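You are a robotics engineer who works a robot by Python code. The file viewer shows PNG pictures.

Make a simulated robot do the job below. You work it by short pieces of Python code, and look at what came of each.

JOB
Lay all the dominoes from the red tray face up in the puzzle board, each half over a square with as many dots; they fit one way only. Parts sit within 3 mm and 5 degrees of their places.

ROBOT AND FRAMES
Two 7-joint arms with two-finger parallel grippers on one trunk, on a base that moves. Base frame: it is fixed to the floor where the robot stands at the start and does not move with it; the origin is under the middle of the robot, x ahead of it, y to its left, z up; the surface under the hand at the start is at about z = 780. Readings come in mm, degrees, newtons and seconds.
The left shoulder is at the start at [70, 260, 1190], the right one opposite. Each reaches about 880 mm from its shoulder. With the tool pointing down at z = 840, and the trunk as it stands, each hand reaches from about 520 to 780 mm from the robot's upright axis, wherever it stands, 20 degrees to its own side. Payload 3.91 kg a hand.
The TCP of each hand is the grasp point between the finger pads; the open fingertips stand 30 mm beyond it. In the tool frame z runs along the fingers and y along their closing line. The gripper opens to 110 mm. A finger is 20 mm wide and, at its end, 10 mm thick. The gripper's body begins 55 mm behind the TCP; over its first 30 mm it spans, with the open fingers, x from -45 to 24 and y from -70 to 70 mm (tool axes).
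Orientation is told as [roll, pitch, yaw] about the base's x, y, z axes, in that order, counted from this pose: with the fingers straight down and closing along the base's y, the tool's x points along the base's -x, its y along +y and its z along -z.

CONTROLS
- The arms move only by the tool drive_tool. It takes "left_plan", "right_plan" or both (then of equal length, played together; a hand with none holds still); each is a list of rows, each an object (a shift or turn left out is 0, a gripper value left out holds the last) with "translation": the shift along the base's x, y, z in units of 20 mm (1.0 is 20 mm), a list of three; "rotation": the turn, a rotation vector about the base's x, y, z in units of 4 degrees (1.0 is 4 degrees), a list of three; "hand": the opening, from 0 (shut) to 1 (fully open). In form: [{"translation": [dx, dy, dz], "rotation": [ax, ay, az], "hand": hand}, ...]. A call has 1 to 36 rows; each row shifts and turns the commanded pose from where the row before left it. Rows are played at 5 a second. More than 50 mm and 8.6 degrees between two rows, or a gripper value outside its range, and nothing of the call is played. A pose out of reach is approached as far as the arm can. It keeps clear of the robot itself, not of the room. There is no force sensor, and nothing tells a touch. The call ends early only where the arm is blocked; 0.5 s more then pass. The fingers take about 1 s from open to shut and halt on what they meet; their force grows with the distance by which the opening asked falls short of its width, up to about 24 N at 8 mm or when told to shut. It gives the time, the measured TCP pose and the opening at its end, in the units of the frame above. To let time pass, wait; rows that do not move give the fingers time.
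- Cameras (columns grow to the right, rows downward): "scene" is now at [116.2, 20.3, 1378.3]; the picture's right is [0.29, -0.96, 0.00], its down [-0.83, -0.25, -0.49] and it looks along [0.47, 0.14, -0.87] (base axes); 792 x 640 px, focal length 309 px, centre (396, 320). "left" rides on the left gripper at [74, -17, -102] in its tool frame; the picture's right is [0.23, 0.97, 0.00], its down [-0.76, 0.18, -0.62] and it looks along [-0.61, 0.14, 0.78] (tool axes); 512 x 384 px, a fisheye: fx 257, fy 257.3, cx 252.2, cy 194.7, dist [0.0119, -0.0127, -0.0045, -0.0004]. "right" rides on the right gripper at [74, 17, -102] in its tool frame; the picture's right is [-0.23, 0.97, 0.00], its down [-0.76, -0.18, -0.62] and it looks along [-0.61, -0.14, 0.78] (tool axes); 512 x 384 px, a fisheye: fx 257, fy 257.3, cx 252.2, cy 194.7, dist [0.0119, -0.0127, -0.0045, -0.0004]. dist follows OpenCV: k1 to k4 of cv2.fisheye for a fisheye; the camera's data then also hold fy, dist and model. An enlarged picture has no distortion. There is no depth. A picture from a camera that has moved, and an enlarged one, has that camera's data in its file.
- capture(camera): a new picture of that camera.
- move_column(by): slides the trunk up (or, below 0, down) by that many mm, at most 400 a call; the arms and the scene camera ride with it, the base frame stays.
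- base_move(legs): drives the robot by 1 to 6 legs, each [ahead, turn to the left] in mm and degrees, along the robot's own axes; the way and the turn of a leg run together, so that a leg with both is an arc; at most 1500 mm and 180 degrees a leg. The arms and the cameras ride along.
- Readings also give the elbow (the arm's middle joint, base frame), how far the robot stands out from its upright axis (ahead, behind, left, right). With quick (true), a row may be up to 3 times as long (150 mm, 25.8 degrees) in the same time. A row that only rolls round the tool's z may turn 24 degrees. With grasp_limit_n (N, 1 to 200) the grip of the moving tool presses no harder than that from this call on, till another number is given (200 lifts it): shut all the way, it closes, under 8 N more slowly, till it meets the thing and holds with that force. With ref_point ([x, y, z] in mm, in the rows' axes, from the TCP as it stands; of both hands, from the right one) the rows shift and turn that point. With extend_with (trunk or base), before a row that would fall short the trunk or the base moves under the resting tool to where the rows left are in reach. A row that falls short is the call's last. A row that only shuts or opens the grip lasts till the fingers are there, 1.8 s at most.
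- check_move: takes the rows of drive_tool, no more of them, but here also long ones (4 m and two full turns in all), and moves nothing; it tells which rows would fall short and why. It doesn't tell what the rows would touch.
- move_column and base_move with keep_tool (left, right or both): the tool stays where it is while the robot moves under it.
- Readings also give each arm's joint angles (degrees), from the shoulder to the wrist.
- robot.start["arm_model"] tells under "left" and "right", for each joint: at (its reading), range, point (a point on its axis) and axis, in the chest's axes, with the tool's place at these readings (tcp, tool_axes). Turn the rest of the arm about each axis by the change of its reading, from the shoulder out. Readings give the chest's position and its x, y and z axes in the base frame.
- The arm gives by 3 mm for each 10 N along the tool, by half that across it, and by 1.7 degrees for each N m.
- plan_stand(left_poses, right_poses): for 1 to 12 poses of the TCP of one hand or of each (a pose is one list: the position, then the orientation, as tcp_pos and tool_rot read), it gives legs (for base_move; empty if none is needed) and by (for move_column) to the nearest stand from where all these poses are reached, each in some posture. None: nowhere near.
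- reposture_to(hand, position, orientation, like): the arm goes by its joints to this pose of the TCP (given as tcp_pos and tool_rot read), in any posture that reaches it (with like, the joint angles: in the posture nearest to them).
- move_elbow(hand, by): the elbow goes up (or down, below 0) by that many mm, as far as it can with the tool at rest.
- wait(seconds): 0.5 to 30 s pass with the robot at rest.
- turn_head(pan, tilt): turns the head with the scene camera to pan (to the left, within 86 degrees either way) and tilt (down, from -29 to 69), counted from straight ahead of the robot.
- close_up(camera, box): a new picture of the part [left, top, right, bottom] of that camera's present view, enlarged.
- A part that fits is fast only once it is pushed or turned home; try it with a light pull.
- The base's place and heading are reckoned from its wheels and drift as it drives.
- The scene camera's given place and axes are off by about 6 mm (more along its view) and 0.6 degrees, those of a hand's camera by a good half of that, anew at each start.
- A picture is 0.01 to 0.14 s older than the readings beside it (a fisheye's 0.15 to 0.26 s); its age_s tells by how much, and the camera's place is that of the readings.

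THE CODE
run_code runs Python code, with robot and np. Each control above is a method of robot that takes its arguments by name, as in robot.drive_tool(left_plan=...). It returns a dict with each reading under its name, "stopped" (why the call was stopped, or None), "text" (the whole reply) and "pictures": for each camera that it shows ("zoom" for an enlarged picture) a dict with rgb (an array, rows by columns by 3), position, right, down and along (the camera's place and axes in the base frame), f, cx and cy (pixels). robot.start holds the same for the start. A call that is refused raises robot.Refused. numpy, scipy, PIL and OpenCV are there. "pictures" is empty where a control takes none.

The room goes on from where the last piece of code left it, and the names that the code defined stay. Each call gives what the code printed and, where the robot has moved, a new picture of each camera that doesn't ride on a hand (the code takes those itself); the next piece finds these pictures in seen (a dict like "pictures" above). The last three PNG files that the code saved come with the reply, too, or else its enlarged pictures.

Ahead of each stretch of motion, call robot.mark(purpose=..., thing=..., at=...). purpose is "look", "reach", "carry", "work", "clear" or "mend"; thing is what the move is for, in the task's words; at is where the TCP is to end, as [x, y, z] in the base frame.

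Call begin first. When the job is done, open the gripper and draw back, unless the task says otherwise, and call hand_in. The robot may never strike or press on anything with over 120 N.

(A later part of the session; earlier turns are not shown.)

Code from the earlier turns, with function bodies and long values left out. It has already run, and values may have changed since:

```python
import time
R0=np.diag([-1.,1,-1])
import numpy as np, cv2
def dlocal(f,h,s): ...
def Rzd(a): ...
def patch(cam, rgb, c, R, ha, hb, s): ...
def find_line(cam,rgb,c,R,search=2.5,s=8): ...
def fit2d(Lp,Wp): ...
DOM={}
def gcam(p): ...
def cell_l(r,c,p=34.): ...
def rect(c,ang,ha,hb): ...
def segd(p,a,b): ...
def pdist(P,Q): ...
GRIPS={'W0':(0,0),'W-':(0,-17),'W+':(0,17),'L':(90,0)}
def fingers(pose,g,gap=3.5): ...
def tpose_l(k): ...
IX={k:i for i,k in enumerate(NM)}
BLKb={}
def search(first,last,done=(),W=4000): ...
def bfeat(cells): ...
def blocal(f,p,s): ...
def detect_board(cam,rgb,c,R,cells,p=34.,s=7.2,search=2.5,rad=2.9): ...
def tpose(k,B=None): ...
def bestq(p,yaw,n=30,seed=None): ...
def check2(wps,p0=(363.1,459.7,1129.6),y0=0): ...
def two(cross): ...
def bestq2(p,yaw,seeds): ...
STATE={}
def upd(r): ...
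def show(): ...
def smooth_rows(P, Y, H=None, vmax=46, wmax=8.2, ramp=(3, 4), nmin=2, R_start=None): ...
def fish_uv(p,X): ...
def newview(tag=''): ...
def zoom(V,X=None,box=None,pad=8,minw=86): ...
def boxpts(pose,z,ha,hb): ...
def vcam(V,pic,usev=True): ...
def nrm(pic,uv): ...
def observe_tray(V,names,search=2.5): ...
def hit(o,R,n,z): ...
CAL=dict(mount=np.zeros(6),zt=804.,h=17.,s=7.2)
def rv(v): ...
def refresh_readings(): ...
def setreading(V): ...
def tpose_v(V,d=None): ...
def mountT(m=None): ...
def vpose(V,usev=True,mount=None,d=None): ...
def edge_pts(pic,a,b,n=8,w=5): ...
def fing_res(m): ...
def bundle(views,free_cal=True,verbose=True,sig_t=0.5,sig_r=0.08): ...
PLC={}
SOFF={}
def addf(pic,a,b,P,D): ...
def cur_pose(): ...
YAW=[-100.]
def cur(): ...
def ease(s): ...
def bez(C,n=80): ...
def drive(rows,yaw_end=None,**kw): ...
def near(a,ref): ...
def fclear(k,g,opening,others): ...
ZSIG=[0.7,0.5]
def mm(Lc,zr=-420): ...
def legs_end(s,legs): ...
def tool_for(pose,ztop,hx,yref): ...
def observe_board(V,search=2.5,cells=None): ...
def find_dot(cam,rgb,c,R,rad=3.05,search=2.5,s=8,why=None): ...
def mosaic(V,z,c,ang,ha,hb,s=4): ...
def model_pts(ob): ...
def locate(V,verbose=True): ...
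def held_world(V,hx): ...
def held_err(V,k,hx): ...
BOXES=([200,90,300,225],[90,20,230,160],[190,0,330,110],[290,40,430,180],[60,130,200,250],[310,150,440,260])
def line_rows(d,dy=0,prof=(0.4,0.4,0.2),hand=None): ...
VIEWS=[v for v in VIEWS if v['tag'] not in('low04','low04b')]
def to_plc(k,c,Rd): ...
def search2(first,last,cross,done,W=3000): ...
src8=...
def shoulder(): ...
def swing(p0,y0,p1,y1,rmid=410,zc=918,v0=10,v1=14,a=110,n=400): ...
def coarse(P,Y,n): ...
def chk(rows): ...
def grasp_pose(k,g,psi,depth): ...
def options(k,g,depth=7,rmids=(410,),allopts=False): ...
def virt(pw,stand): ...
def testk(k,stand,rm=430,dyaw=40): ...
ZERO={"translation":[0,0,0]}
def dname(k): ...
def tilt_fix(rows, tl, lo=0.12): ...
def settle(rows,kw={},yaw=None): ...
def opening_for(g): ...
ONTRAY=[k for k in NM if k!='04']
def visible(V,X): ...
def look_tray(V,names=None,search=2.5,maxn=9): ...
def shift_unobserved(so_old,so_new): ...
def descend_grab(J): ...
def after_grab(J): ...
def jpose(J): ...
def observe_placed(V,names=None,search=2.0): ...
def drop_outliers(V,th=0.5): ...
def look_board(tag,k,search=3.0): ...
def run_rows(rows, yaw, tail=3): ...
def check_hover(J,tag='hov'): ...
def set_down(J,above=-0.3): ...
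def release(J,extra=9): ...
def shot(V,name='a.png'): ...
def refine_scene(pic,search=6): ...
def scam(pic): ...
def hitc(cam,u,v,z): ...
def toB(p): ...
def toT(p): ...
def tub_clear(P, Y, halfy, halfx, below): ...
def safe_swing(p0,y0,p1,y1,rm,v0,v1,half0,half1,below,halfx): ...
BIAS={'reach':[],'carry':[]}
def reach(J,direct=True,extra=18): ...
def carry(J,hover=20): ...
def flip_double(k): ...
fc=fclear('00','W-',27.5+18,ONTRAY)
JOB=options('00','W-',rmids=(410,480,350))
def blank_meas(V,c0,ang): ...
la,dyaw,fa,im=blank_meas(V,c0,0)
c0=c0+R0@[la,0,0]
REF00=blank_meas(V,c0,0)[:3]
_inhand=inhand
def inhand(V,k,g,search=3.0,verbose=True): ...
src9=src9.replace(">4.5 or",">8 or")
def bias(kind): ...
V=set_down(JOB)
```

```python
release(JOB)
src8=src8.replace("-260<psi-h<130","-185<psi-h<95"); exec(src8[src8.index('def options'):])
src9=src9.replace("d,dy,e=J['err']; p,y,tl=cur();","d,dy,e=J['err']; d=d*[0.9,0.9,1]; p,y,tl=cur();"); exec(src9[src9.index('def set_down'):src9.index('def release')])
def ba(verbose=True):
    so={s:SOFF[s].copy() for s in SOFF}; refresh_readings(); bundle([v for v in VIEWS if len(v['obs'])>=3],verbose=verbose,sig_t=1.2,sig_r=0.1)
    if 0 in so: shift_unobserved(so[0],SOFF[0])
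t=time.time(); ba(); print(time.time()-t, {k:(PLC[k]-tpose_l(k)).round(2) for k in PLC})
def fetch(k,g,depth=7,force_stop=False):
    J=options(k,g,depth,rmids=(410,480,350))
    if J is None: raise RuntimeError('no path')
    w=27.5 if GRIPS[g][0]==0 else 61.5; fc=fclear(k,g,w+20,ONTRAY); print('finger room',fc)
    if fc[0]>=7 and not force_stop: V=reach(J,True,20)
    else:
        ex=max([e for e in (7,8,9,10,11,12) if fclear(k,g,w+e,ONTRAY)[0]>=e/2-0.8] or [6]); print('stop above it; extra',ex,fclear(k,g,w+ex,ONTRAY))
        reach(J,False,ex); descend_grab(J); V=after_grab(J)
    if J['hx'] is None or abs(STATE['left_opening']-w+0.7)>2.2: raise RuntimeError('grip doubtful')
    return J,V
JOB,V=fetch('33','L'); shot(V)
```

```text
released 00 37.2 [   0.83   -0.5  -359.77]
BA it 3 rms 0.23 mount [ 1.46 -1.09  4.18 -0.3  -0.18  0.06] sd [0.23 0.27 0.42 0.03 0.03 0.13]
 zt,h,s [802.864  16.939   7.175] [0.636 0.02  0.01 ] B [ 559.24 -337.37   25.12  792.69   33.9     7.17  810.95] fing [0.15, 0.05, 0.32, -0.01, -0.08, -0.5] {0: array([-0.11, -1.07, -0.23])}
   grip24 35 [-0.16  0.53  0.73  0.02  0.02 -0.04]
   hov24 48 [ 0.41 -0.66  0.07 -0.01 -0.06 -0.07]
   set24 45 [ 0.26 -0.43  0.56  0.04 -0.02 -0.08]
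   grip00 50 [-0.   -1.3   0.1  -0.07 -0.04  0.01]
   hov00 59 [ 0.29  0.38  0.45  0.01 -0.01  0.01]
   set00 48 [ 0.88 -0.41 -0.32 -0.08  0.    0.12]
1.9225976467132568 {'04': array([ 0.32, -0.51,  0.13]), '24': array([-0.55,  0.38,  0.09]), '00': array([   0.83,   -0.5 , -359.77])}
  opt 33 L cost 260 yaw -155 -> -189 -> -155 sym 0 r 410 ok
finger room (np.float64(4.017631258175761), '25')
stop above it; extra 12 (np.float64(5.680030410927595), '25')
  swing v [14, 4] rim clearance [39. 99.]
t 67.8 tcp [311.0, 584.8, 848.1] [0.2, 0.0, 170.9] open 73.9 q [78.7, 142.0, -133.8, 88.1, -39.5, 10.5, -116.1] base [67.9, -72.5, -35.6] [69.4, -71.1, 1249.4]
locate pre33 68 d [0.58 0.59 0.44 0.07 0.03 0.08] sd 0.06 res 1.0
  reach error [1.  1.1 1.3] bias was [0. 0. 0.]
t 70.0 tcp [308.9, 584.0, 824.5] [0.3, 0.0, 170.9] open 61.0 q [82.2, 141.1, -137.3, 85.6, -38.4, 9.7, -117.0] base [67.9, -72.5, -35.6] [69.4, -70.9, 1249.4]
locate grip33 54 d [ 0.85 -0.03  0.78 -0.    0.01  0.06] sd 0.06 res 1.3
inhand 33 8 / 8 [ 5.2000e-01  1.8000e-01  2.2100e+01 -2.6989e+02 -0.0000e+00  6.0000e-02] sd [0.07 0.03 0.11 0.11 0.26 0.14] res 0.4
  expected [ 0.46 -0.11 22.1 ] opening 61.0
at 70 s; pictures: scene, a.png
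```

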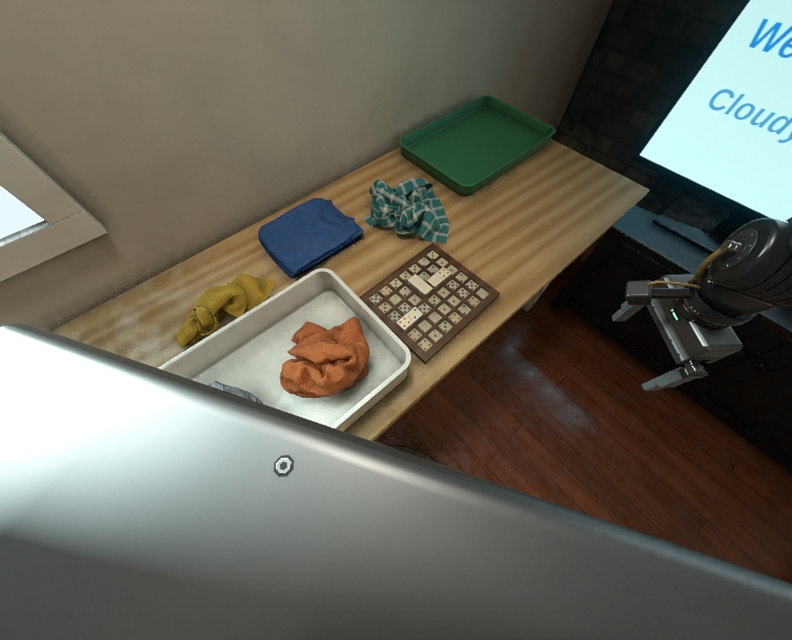

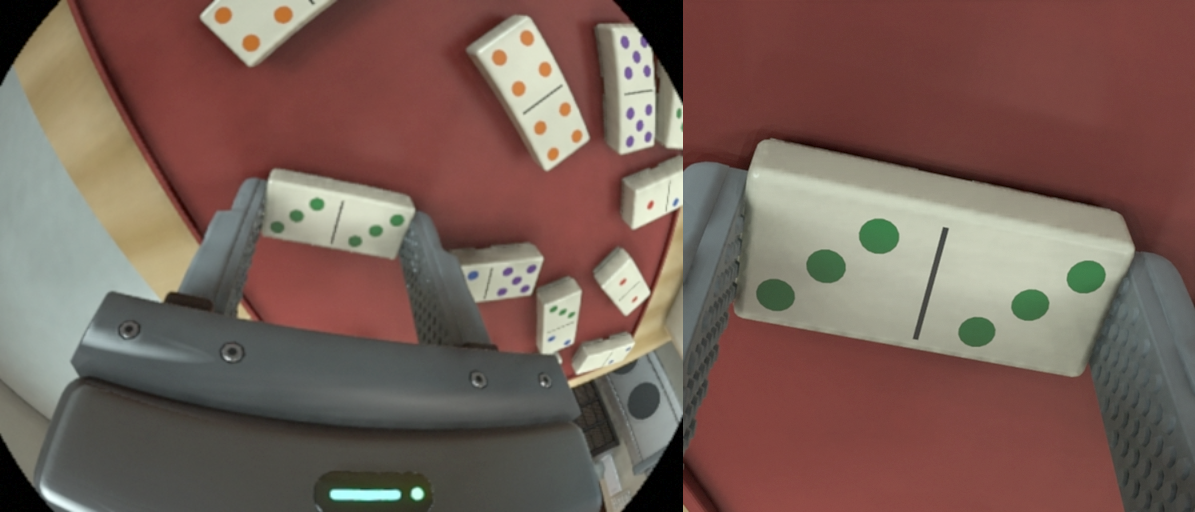

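```python
BOXW=BOXES
def put(J,above=-0.3):
    global BOXES
    isL=GRIPS[J['g']][0]!=0
    BOXES=([190,100,320,215],)+BOXW[1:] if isL else ([200,80,305,240],)+BOXW[1:]
    V=carry(J); V=set_down(J,above); return V
def seated(J):
    d,dy,e=J['err2']; ok=abs(d[2]-CAL['zp'])<1.2 and np.hypot(*d[:2])<1.6 and abs(dy)<2
    print('seated' if ok else 'NOT SEATED',round(d[2]-CAL['zp'],2)); return ok
V=put(JOB); shot(V)
if seated(JOB): release(JOB)
```

```text
swing v [18, 4] rim clearance [99. 29.]
t 76.7 tcp [645.5, -314.6, 853.9] [0.2, -0.1, -155.0] open 61.0 q [84.5, 7.5, -113.0, 59.8, -66.3, 6.9, 25.4] base [67.9, -72.5, -35.6] [69.3, -70.9, 1257.3]
locate hov33 30 d [ 0.   -0.38 -0.29 -0.01  0.09  0.05] sd 0.09 res 4.4
inhand 33 8 / 8 [ 4.7000e-01  1.6000e-01  2.2150e+01 -2.6994e+02 -1.0000e-02  1.3000e-01] sd [0.08 0.03 0.12 0.13 0.26 0.21] res 0.5
held: along -0.18 across 3.15 yaw 0.04 | top z 831.42 roll -0.18 pitch -0.02
  carry error [2.9 1.6 0.5] bias was [0. 0. 0.]
t 78.4 tcp [641.1, -316.8, 832.8] [0.2, 0.0, -155.0] open 61.0 q [82.3, 6.3, -113.7, 57.5, -64.9, 6.2, 24.8] base [67.9, -72.5, -35.6] [69.5, -70.4, 1257.3]
locate set33 24 d [0.5  0.31 0.3  0.06 0.01 0.05] sd 0.07 res 0.4
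inhand 33 8 / 8 [ 4.7000e-01  1.6000e-01  2.2160e+01 -2.6995e+02  0.0000e+00  1.7000e-01] sd [0.09 0.03 0.14 0.14 0.26 0.24] res 0.4
held: along -0.43 across -0.93 yaw 0.02 | top z 811.01 roll 0.01 pitch 0.04
seated 0.05
released 33 71.1 [-0.94  0.42  0.02]
at 79 s; pictures: scene, a.png
```

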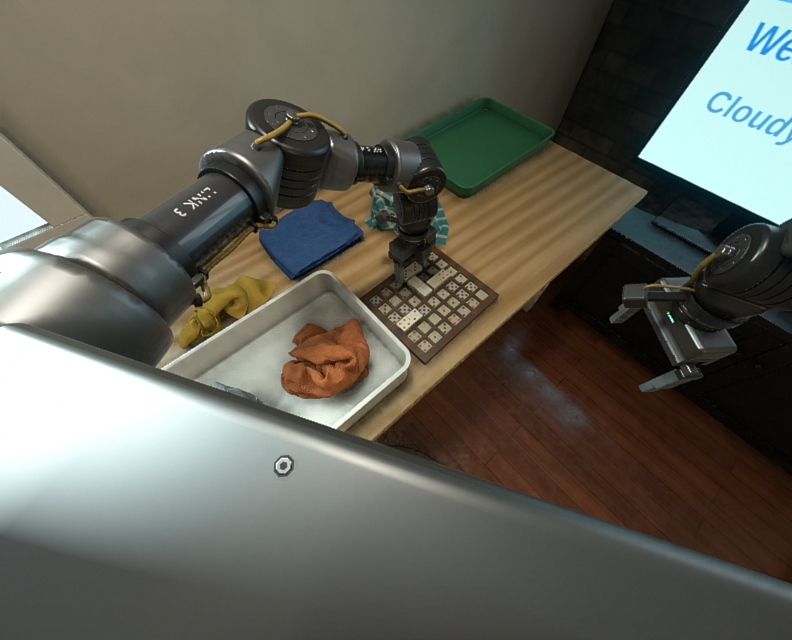

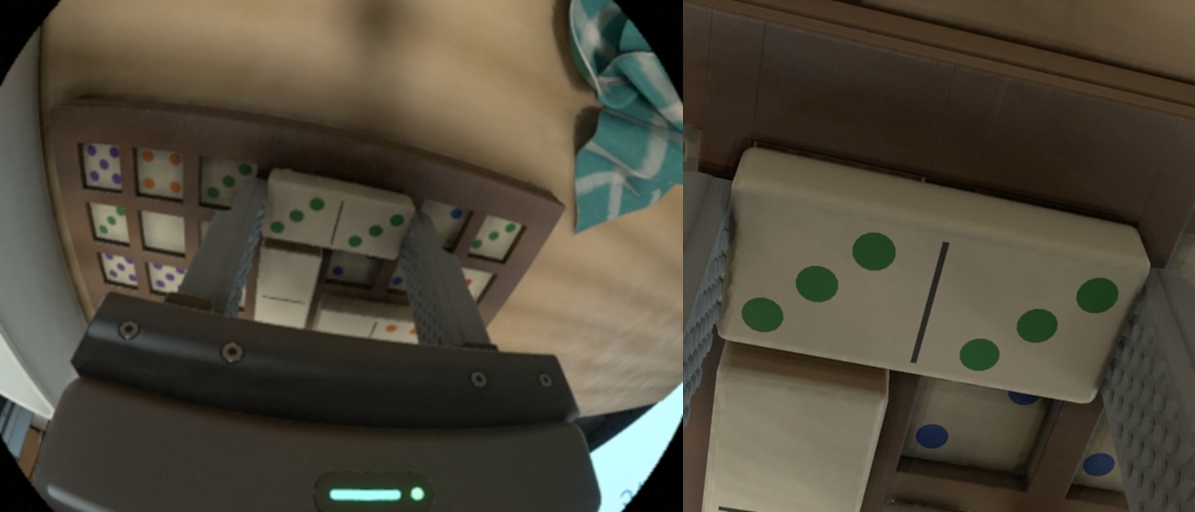

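```python
CUM=np.array(STATE['left_tcp_pos'],float); LOG=[]
def drive(rows,yaw_end=None,**kw):
    global CUM
    r=upd(robot.drive_tool(left_plan=rows,**kw))
    CUM=CUM+20*np.sum([x.get('translation',[0,0,0]) for x in rows],0); e=np.array(STATE['left_tcp_pos'])-CUM; LOG.append((STATE['time'],CUM.copy(),e))
    if yaw_end is not None: YAW[0]=yaw_end
    return r
def show(): print('t',STATE['time'],'tcp',STATE['left_tcp_pos'],STATE['left_tool_rot'],'open',STATE['left_opening'],'q',np.round(STATE['left_joint angles']).astype(int),'rd-cmd',LOG[-1][2].round(1) if LOG else '')
src9=src9.replace("d=d*[0.9,0.9,1]","d=d*[GAIN[0],GAIN[0],1]"); exec(src9[src9.index('def set_down'):src9.index('def release')]); GAIN=[0.72]
def cycle(k,g,**kw):
    global JOB
    JOB,V=fetch(k,g,**kw); shot(V,'a.png'); V=put(JOB); shot(V,'b.png')
    if seated(JOB): release(JOB); return True
    return False
cycle('45','W0')
```

```text
opt 45 W0 cost 280 yaw -155 -> -217 -> -155 sym 0 r 410 ok
finger room (np.float64(10.949911453296838), '34')
  swing v [14, 22] rim clearance [39. 99.]
t 86.2 tcp [464.5, 629.3, 826.6] [-0.2, -0.3, 143.6] open 26.8 q [  88  120 -137   62  -45   21 -140] rd-cmd [1.  1.5 0.7]
locate grip45 55 d [-0.03 -0.65  0.35 -0.05  0.04 -0.01] sd 0.07 res 0.7
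inhand 45 11 / 11 [-7.0000e-01  1.5000e-01  2.4110e+01 -1.8024e+02  2.0000e-02 -1.1000e-01] sd [0.07 0.03 0.12 0.06 0.23 0.12] res 0.5
  expected [-0.64  1.59 24.08] opening 26.8
  reach error [1.5 0.8 1.1] bias was [0. 0. 0.]
  swing v [18, 4] rim clearance [99. 27.]
t 93.1 tcp [525.5, -430.1, 853.6] [0.0, -0.2, -155.0] open 26.8 q [  84  -15 -117   46  -67   14   35] rd-cmd [-0.1 -1.9 -0.4]
locate hov45 36 d [ 0.99  0.68  0.14 -0.04  0.02  0.01] sd 0.07 res 0.5
inhand 45 11 / 11 [-6.0000e-01  1.2000e-01  2.4170e+01 -1.8021e+02 -1.0000e-02 -2.3000e-01] sd [0.1  0.03 0.16 0.06 0.23 0.16] res 0.4
held: along -1.41 across -1.80 yaw -0.25 | top z 829.58 roll 0.00 pitch 0.01
  carry error [-0.5 -2.3 -1.3] bias was [0. 0. 0.]
t 94.8 tcp [526.5, -427.5, 836.8] [-0.1, -0.4, -154.6] open 26.8 q [  83  -15 -118   44  -66   13   34] rd-cmd [ 0.6 -0.9  1.7]
locate set45 36 d [ 1.11  0.67 -0.61  0.02 -0.05  0.08] sd 0.05 res 0.3
inhand 45 11 / 11 [-6.100e-01  1.300e-01  2.420e+01 -1.802e+02 -1.000e-02 -2.300e-01] sd [0.11 0.03 0.19 0.06 0.22 0.18] res 0.3
held: along 0.83 across 0.72 yaw 0.22 | top z 812.15 roll 0.05 pitch 0.08
seated 1.19
released 45 37.1 [0.85 0.71 0.22]
at 96 s; pictures: scene, a.png, b.png
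```

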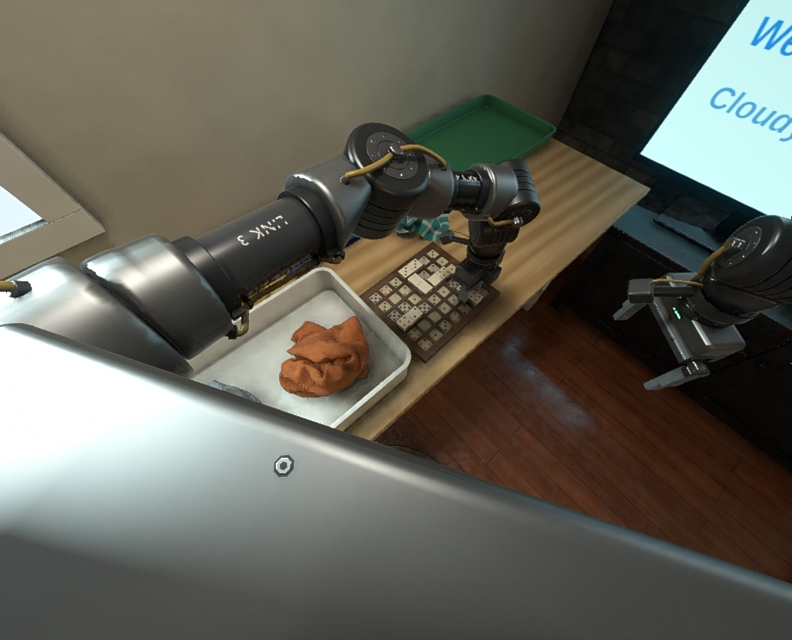

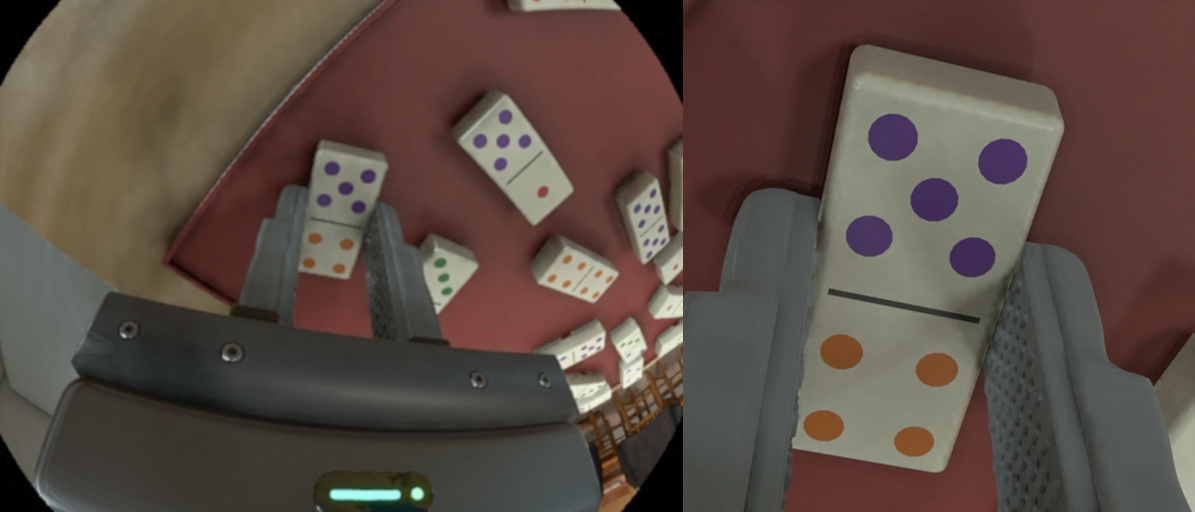

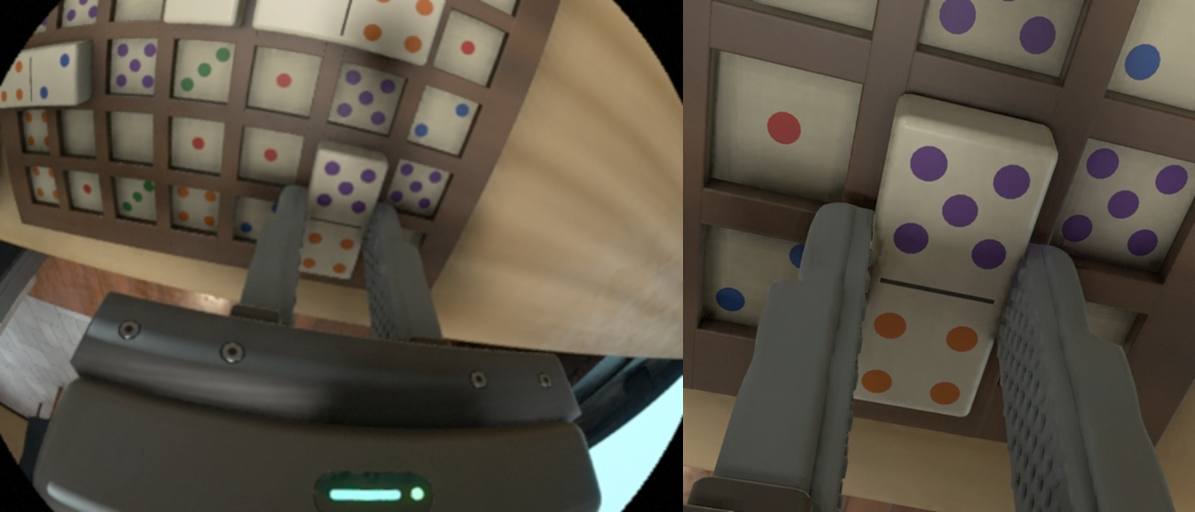

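```python
def after_release(J):
    k=J['k']; old=PLC.pop(k); V=look_board('rel',k); ZSIG[:]=[3,1.5]
    hx=inhand(V,k,J['hx2'][:4]+[0,0,J.get('drop',0),0],verbose=False)
    if hx is None: PLC[k]=old; return False
    d,dy,e=held_err(V,k,hx); c,Rd=held_world(V,hx); PLC[k]=to_plc(k,c,Rd); ok=abs(d[2]-CAL['zp'])<0.9 and np.hypot(*d[:2])<1.6 and Rd[2,2]>np.cos(np.radians(1.5))
    print('after release',k,'OK' if ok else 'DOUBT','dz',round(d[2]-CAL['zp'],2)); shot(V,'c.png'); return ok
def cycle(k,g,**kw):
    global JOB
    JOB,V=fetch(k,g,**kw); shot(V,'a.png'); V=put(JOB,above=-0.5); shot(V,'b.png')
    d,dy,e=JOB['err2']
    if d[2]-CAL['zp']<2.0 and np.hypot(*d[:2])<1.8: release(JOB); return after_release(JOB)
    print('NOT DOWN'); return False
GAIN[0]=0.6
if after_release(JOB): cycle('55','L')
```

```text
locate rel45 35 d [ 1.33  0.69 -0.57  0.02 -0.03  0.1 ] sd 0.05 res 0.4
held: along 0.87 across 0.45 yaw 0.26 | top z 810.99 roll 0.00 pitch 0.02
after release 45 OK dz 0.03
  opt 55 L cost 294 yaw -154 -> -65 -> -155 sym 180 r 410 ok
finger room (np.float64(3.134604931390938), '12')
stop above it; extra 12 (np.float64(7.126827345033046), '12')
  swing v [14, 4] rim clearance [39. 39.]
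t 102.1 tcp [390.2, 455.7, 848.1] [0.1, -0.2, -64.6] open 72.9 q [  84  140 -125  113  -52  -10   29] rd-cmd [-2.7  0.3  2.4]
locate pre55 67 d [-0.71  0.77  0.56 -0.03  0.02 -0.1 ] sd 0.03 res 2.1
  reach error [-4.7  1.3  1.7] bias was [0. 0. 0.]
t 104.3 tcp [396.1, 455.3, 824.9] [0.1, -0.2, -64.6] open 61.1 q [  88  138 -129  110  -50  -11   28] rd-cmd [-1.5  1.3  1.8]
locate grip55 50 d [-0.56  0.47 -0.03 -0.02  0.03 -0.07] sd 0.02 res 2.0
inhand 55 12 / 12 [ 4.600e-01  1.500e-01  2.190e+01 -9.005e+01 -1.800e-01 -6.000e-02] sd [0.06 0.02 0.1  0.09 0.22 0.13] res 0.6
  expected [ 0.69 -1.71 21.89] opening 61.1
  swing v [18, 64] rim clearance [29. 21.]
t 110.2 tcp [540.7, -256.4, 852.2] [-0.1, 0.0, -154.6] open 61.1 q [  88   15 -114   96  -65   -5   52] rd-cmd [ 1.8 -1.6  1. ]
  outliers [('P', '00', 0.6), ('P', '00', 0.5)] 2
locate hov55 53 d [ 0.9   0.41  0.2  -0.03  0.02 -0.01] sd 0.05 res 0.8
inhand 55 12 / 12 [  0.36   0.16  21.91 -90.07  -0.14  -0.11] sd [0.07 0.02 0.11 0.1  0.22 0.17] res 0.5
held: along 3.92 across 1.78 yaw 0.20 | top z 830.35 roll -0.09 pitch -0.26
  carry error [ 3.4 -2.9 -0.6] bias was [0. 0. 0.]
t 111.9 tcp [537.0, -253.9, 832.1] [-0.1, 0.0, -154.6] open 61.1 q [  86   14 -115   95  -64   -6   51] rd-cmd [ 0.1 -0.8  0.8]
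  outliers [('P', '00', 0.5), ('P', '00', 0.5)] 2
locate set55 38 d [0.59 0.17 0.63 0.01 0.03 0.04] sd 0.05 res 0.7
inhand 55 12 / 12 [  0.36   0.16  21.9  -90.09  -0.14  -0.13] sd [0.07 0.02 0.12 0.11 0.22 0.19] res 0.5
held: along 0.92 across -0.25 yaw 0.19 | top z 811.14 roll -0.12 pitch -0.27
released 55 71.1 [ -0.28  -0.99 180.19]
  outliers [('P', '00', 0.5), ('P', '00', 0.5)] 2
locate rel55 39 d [0.7  0.16 0.59 0.01 0.   0.05] sd 0.05 res 2.1
held: along 0.93 across -0.23 yaw 0.16 | top z 810.96 roll 0.00 pitch -0.01
after release 55 OK dz 0.01
at 113 s; pictures: scene, a.png, b.png, c.png
```

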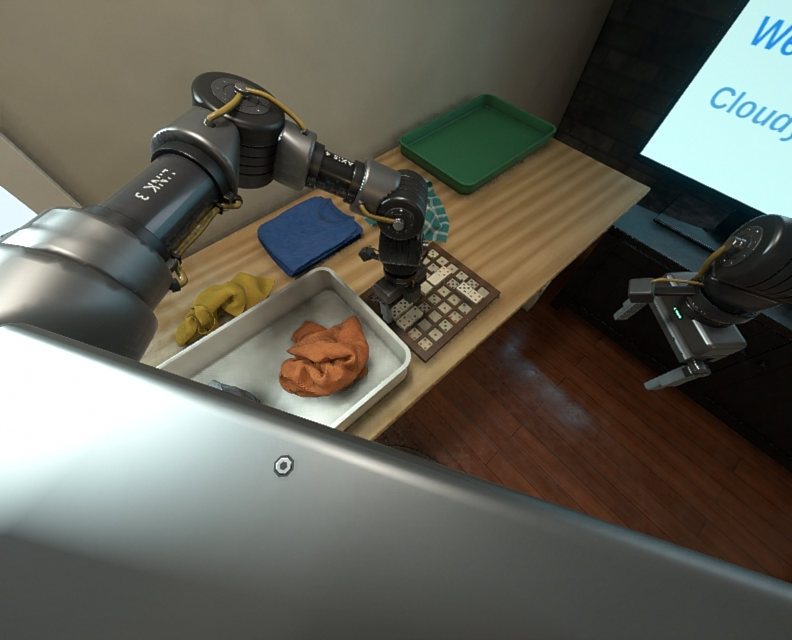

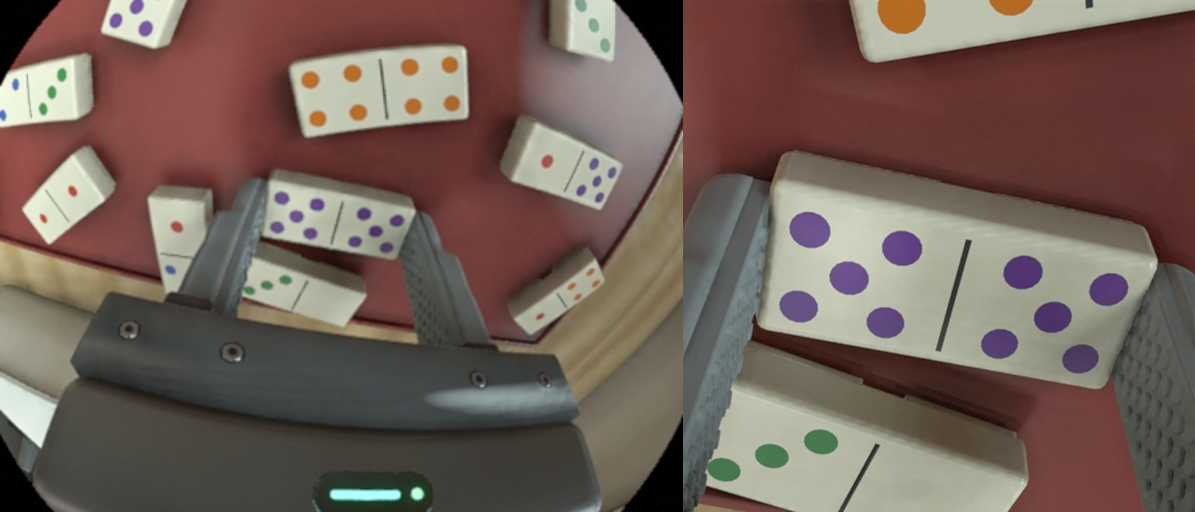

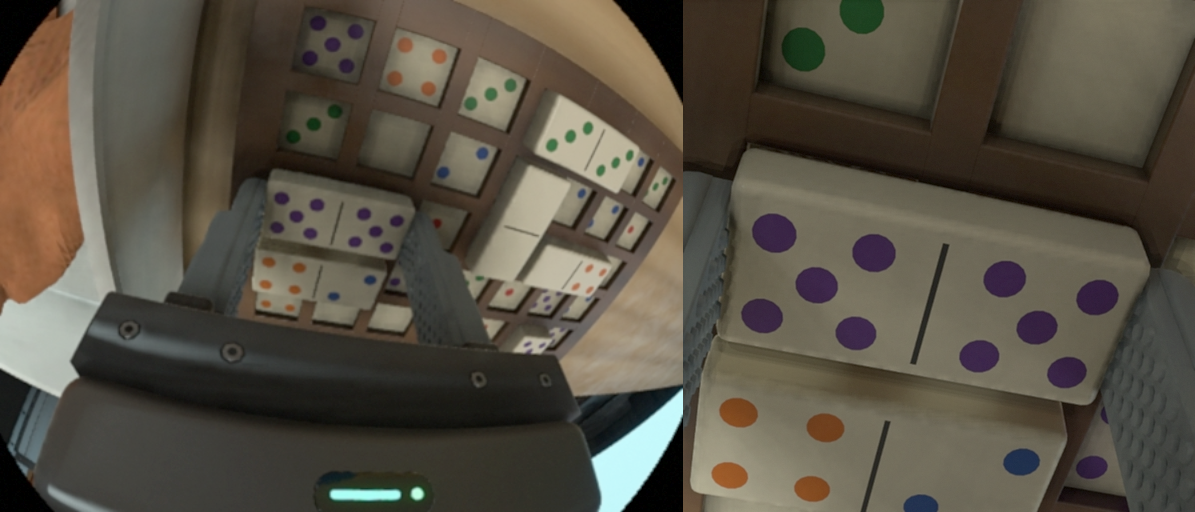

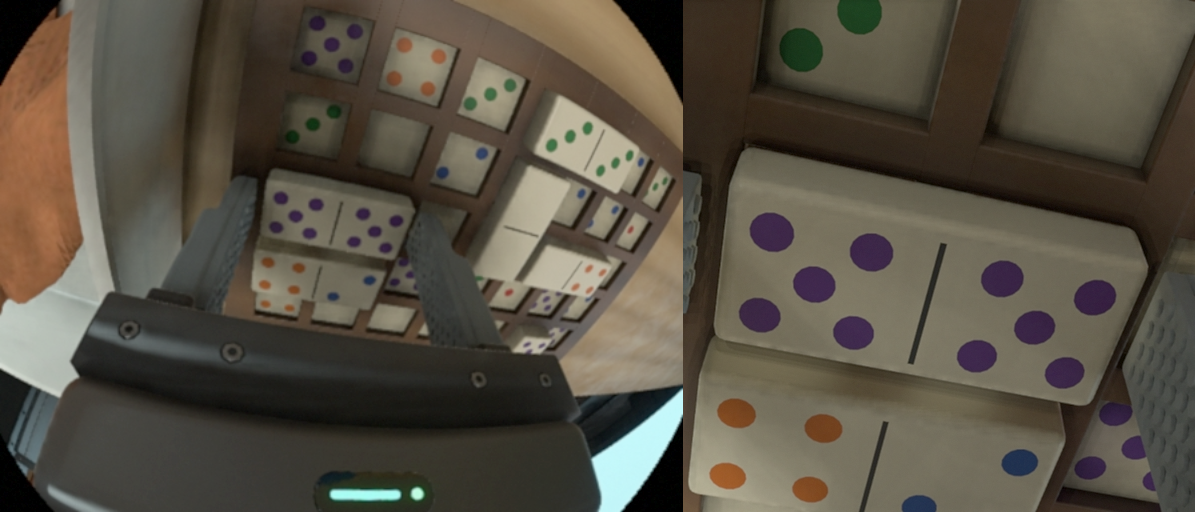

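```python
ESET=[np.array([0.6,-0.9]),np.array([0.1,-0.8])]
def set_down(J,above=-0.3):
    k=J['k']; d,dy,e=J['err']; p,y,tl=cur(); dz=CAL['zp']+above-d[2]
    if np.hypot(*d[:2])>8 or abs(dy)>3: raise RuntimeError('large error at hover')
    c=0.85*d[:2]-0.6*np.clip(np.mean(ESET[-5:],0)-LOG[-1][2][:2],-2,2); dy*=0.7
    rows=line_rows([c[0]*0.7,c[1]*0.7,dz*0.2],dy*0.7,prof=(1,))+line_rows([c[0]*0.3,c[1]*0.3,dz*0.3],dy*0.3,prof=(1,))+line_rows([0,0,dz*0.5],prof=(0.5,0.35,0.15))
    drive(rows+[dict(ZERO) for _ in range(3)],y+dy); show(); ESET.append(LOG[-1][2][:2])
    V=look_board('set',k); ZSIG[:]=[0.3,0.5]; hx=inhand(V,k,J['hx'][:4],verbose=False); J['err2']=held_err(V,k,hx); J['hx2']=hx
    return V
def fix00():
    # measure the blank double again from the last view in which its line shows
    for v in VIEWS[::-1][:3]:
        observe_placed(v,['00'],search=2.0); ob=[o for o in v['obs'] if o[0]=='P' and o[1]=='00']
        if len(ob)==2:
            X=hit(*vpose(v),[o[3] for o in ob],CAL['zp']); c,t,e=fit2d([dlocal(o[2],0,0) for o in ob],[toB(x) for x in X]); PLC['00']=np.r_[c,t]; print('00',PLC['00']-tpose_l('00')); return
fix00(); ba(False)
cycle('34','W0')
```

```text
00 [ 2.32868177e-01 -5.33596229e-01 -3.59795692e+02]
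  opt 34 W0 cost 286 yaw -155 -> -47 -> -65 sym 0 r 410 ok
finger room (np.float64(32.84311658215351), '44')
  swing v [74, 22] rim clearance [22. 99.]
t 119.7 tcp [402.6, 606.8, 826.5] [-0.2, 0.0, -46.9] open 27.2 q [  91  133 -128   73  -54    9   22] rd-cmd [1.  0.3 2.2]
locate grip34 19 d [-0.61  0.01  0.59 -0.   -0.01 -0.14] sd 0.22 res 0.7
inhand 34 9 / 9 [-1.2400e+00  1.9000e-01  2.3410e+01  1.7991e+02  4.0000e-02  5.0000e-02] sd [0.08 0.03 0.12 0.07 0.24 0.12] res 0.3
  expected [-1.3  -0.37 23.46] opening 27.2
  reach error [-0.6  1.3  0.5] bias was [0. 0. 0.]
  swing v [18, 4] rim clearance [99. 25.]
t 125.8 tcp [611.4, -253.0, 853.2] [-0.2, -0.3, -64.6] open 27.2 q [  88   18 -115   86  -64    0  129] rd-cmd [-1.5  0.8  0.7]
locate hov34 48 d [-0.5   0.13 -0.22 -0.1  -0.01 -0.06] sd 0.07 res 0.7
inhand 34 9 / 9 [-1.2700e+00  1.1000e-01  2.3430e+01  1.7991e+02  7.0000e-02 -1.0000e-02] sd [0.09 0.03 0.15 0.07 0.25 0.15] res 0.4
held: along 1.22 across 2.09 yaw 0.18 | top z 829.39 roll 0.34 pitch 0.37
  carry error [-2.3  0.6 -1.8] bias was [0. 0. 0.]
t 127.5 tcp [614.0, -253.3, 834.3] [0.1, 0.1, -65.2] open 27.2 q [  86   17 -116   83  -63    0  127] rd-cmd [ 0.2 -0.3  0.5]
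locate set34 39 d [-1.1  -0.04  0.05 -0.11 -0.02  0.05] sd 0.06 res 1.2
held: along 0.44 across -0.14 yaw -0.29 | top z 811.11 roll -0.01 pitch 0.04
released 34 37.0 [ 0.14  0.45 -0.29]
locate rel34 37 d [-1.05  0.47  0.54 -0.09 -0.07  0.05] sd 0.06 res 0.7
held: along 0.41 across -0.21 yaw -0.28 | top z 811.06 roll -0.00 pitch 0.07
after release 34 OK dz -0.11
at 128 s; pictures: scene, a.png, b.png, c.png
```

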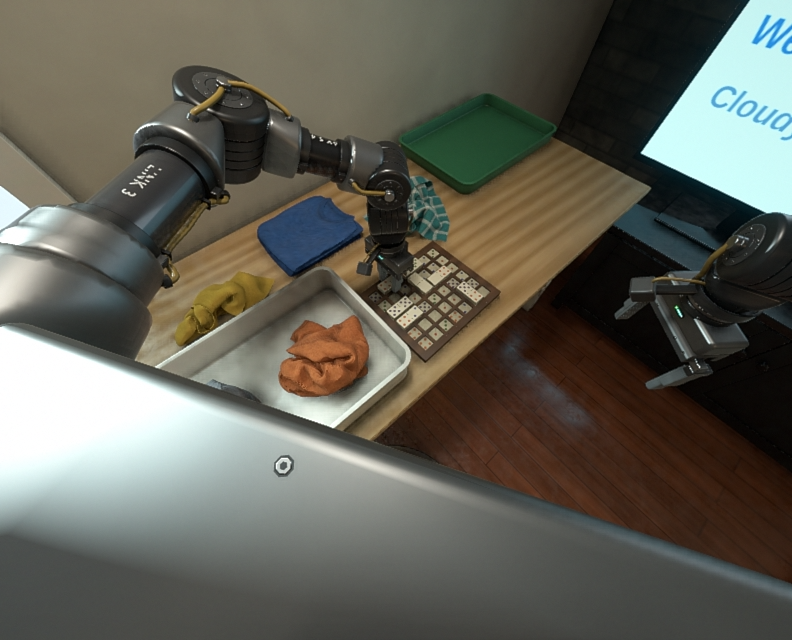

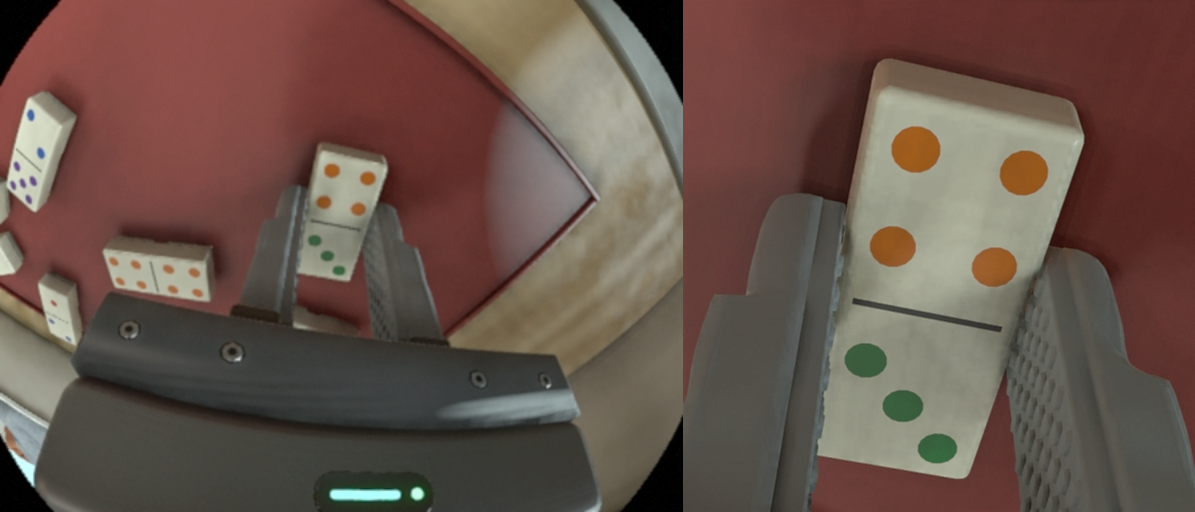

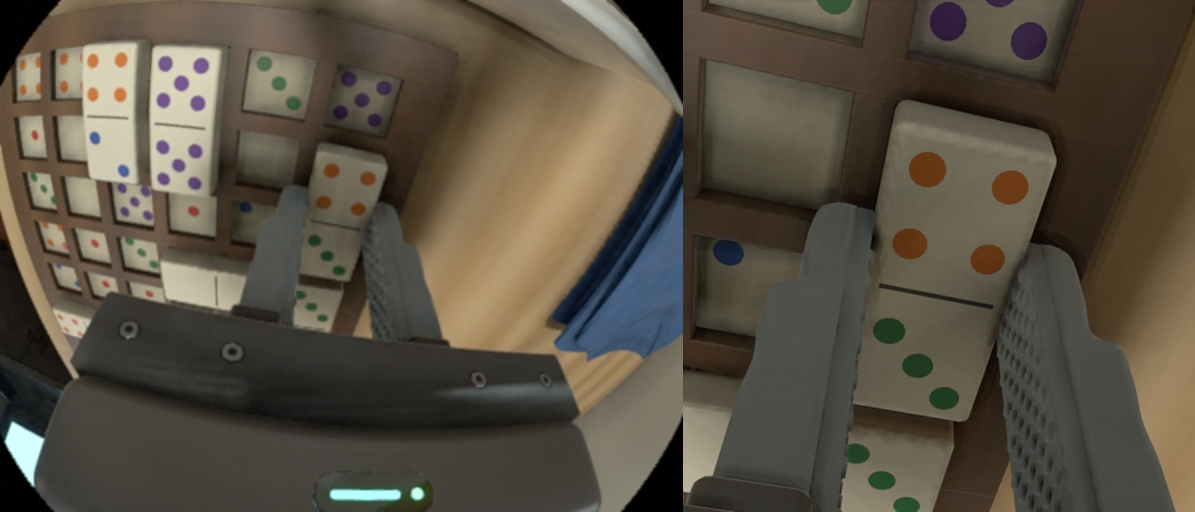

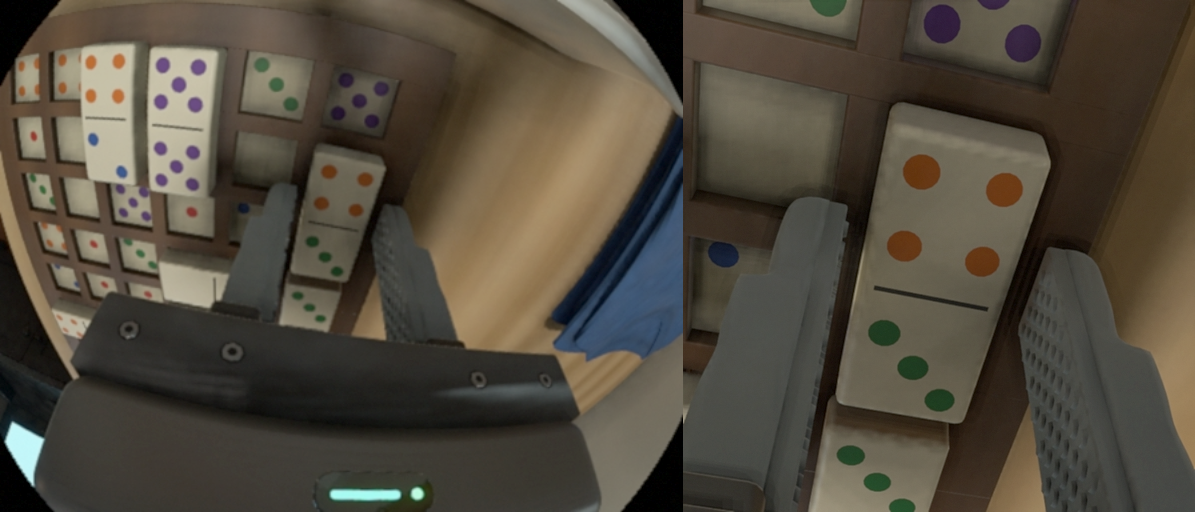

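```python
cycle('15','L')
```

```text
opt 15 L cost 359 yaw -65 -> -62 -> -245 sym 0 r 410 ok
finger room (np.float64(7.115179287436858), '44')
  swing v [14, 22] rim clearance [39. 99.]
t 135.0 tcp [458.4, 544.3, 827.6] [0.1, -0.2, -61.8] open 60.7 q [  88  128 -128   86  -51    4   22] rd-cmd [-1.4 -0.1  2.2]
locate grip15 23 d [-0.1   0.59 -0.25 -0.02 -0.02 -0.01] sd 0.18 res 0.4
inhand 15 8 / 8 [-1.070e+00  1.200e-01  2.427e+01  8.977e+01  9.000e-02  3.000e-02] sd [0.08 0.03 0.12 0.11 0.26 0.13] res 0.4
  expected [-0.87  1.22 24.25] opening 60.7
  reach error [-1.6  0.2  1.2] bias was [0. 0. 0.]
  swing v [18, 4] rim clearance [99. 27.]
t 141.5 tcp [546.9, -310.6, 855.6] [0.1, -0.1, 115.2] open 60.7 q [  88    7 -115   83  -64    1  -42] rd-cmd [ 0.5 -2.5  2. ]
locate hov15 59 d [ 0.39 -0.25 -0.33 -0.01  0.09  0.03] sd 0.03 res 0.7
inhand 15 8 / 8 [-1.140e+00  1.400e-01  2.425e+01  8.978e+01  8.000e-02  3.000e-02] sd [0.09 0.04 0.14 0.13 0.26 0.2 ] res 0.3
held: along -1.56 across 3.68 yaw -0.05 | top z 831.21 roll -0.07 pitch -0.18
  carry error [ 3.2 -2.7  0. ] bias was [0. 0. 0.]
t 143.2 tcp [543.3, -306.6, 835.9] [0.0, 0.0, 115.2] open 60.7 q [  86    7 -116   83  -63   -1  -43] rd-cmd [-0.7  0.3  2.8]
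locate set15 44 d [-0.09 -0.69  0.44  0.02  0.07  0.06] sd 0.03 res 0.6
held: along 0.71 across -0.60 yaw 0.00 | top z 811.17 roll 0.08 pitch -0.06
released 15 70.9 [  -0.69    0.63 -360.  ]
locate rel15 41 d [-0.52 -1.16  0.73 -0.    0.03  0.02] sd 0.03 res 0.6
held: along 0.71 across -0.57 yaw 0.03 | top z 811.15 roll 0.08 pitch -0.09
after release 15 OK dz -0.02
at 144 s; pictures: scene, a.png, b.png, c.png
```

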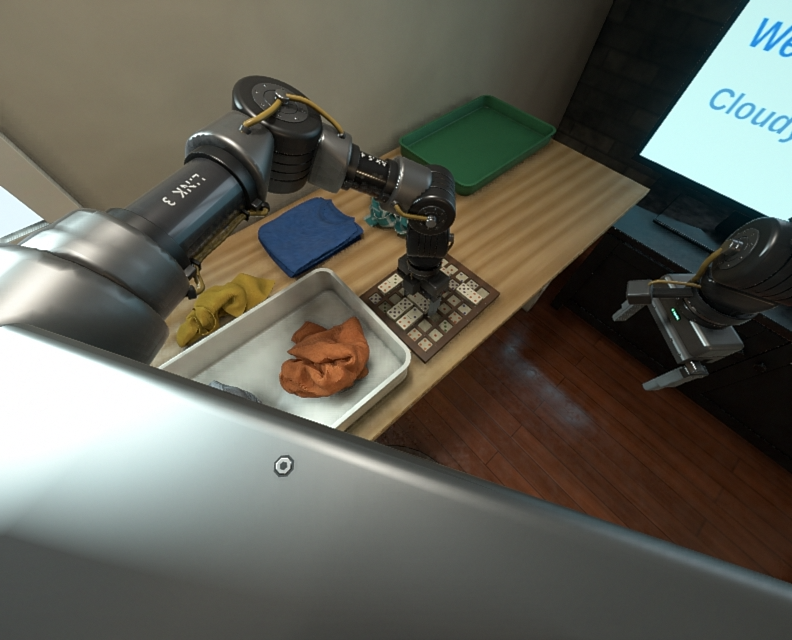

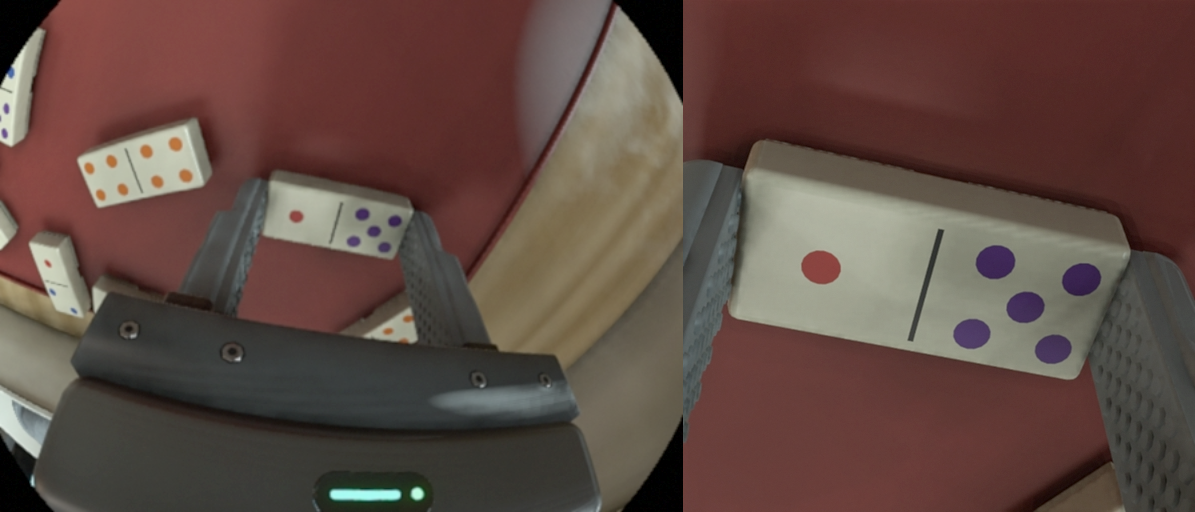

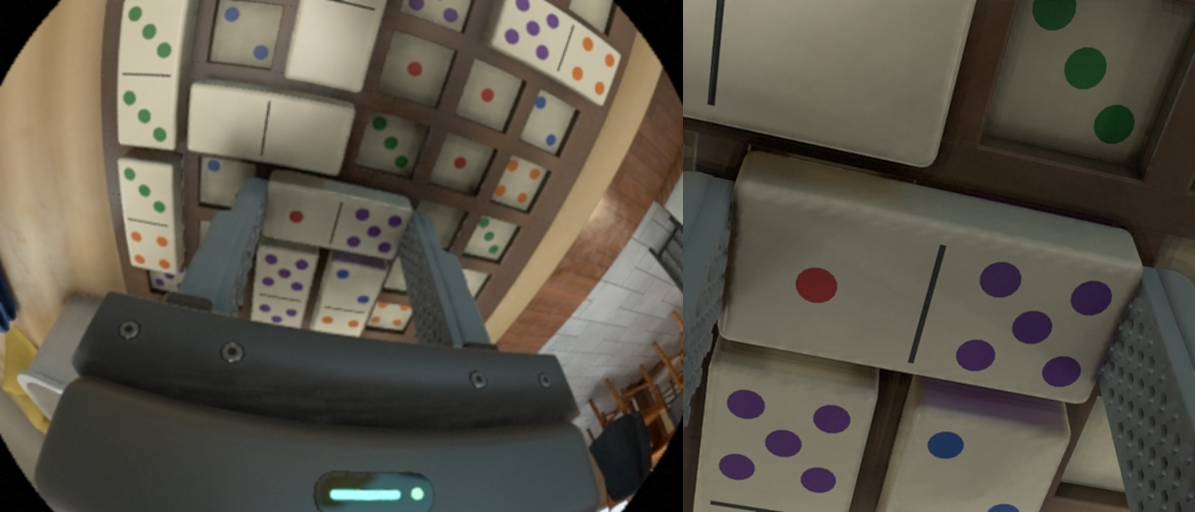

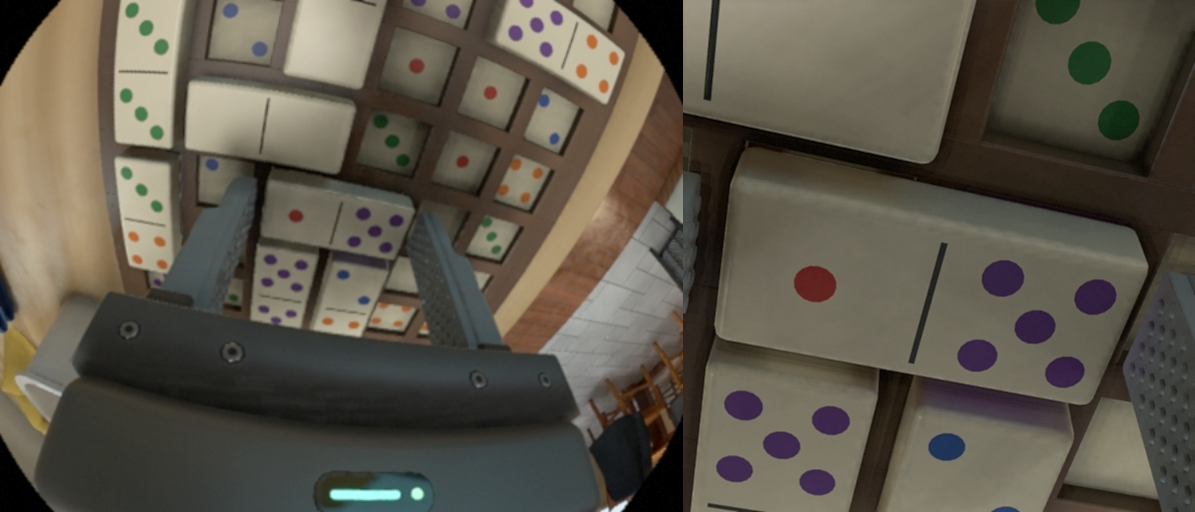

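```python
def cycle(k,g,**kw):
    global JOB
    assert not any(BLKb[k,g]>>IX[j]&1 for j in PLC), 'fingers would meet a neighbour'
    JOB,V=fetch(k,g,**kw); shot(V,'a.png'); V=put(JOB,above=-0.5)
    d,dy,e=JOB['err2']
    if d[2]-CAL['zp']<2.0 and np.hypot(*d[:2])<1.8: release(JOB); return after_release(JOB)
    shot(V,'b.png'); print('NOT DOWN'); return False
cycle('03','W0')
```

```text
opt 03 W0 cost 267 yaw -245 -> -166 -> -155 sym 0 r 410 ok
finger room (np.float64(29.352987336489925), '12')
  swing v [14, 77] rim clearance [39. 22.]
t 150.4 tcp [409.4, 409.9, 826.5] [0.1, -0.1, -166.2] open 27.1 q [  89  135 -130  117  -52  -16  -65] rd-cmd [ 0.3 -1.   0.6]
locate grip03 14 d [-0.61  0.64 -0.15  0.02 -0.01 -0.  ] sd 0.13 res 0.4
inhand 03 5 / 5 [-0.000e+00  1.600e-01  2.358e+01 -1.900e-01  1.200e-01 -2.000e-02] sd [0.1  0.04 0.14 0.15 0.3  0.13] res 0.3
  expected [ 0.12 -1.28 23.59] opening 27.1
  reach error [ 0.2 -1.3  0.6] bias was [0. 0. 0.]
  swing v [93, 4] rim clearance [22. 27.]
t 156.5 tcp [480.9, -335.5, 854.9] [-0.2, -0.2, -154.6] open 27.1 q [  86    1 -112   86  -67   -2   56] rd-cmd [-2.4 -0.6  0.8]
locate hov03 57 d [ 0.75  0.64 -0.04 -0.01  0.04  0.  ] sd 0.04 res 0.8
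inhand 03 5 / 5 [ 0.06  0.08 23.56 -0.18  0.14 -0.08] sd [0.12 0.04 0.18 0.15 0.31 0.21] res 0.2
held: along 1.08 across -0.71 yaw 0.11 | top z 831.40 roll -0.03 pitch -0.35
  carry error [-1.1  0.1  0.2] bias was [0. 0. 0.]
t 158.2 tcp [483.3, -335.6, 834.3] [-0.2, -0.2, -154.6] open 27.1 q [  84    0 -114   83  -66   -3   54] rd-cmd [ 0.2 -0.4  0.9]
locate set03 54 d [-0.12  0.05 -0.13  0.01 -0.04 -0.02] sd 0.03 res 0.9
held: along 0.37 across 0.51 yaw 0.07 | top z 811.26 roll -0.12 pitch -0.27
released 03 36.9 [-2.9000e-01 -5.5000e-01 -3.5993e+02]
locate rel03 51 d [-0.05 -0.1  -0.19 -0.   -0.02 -0.02] sd 0.03 res 0.9
held: along 0.45 across 0.50 yaw 0.12 | top z 810.99 roll -0.24 pitch -0.21
after release 03 OK dz -0.19
at 159 s; pictures: scene, a.png, c.png
```

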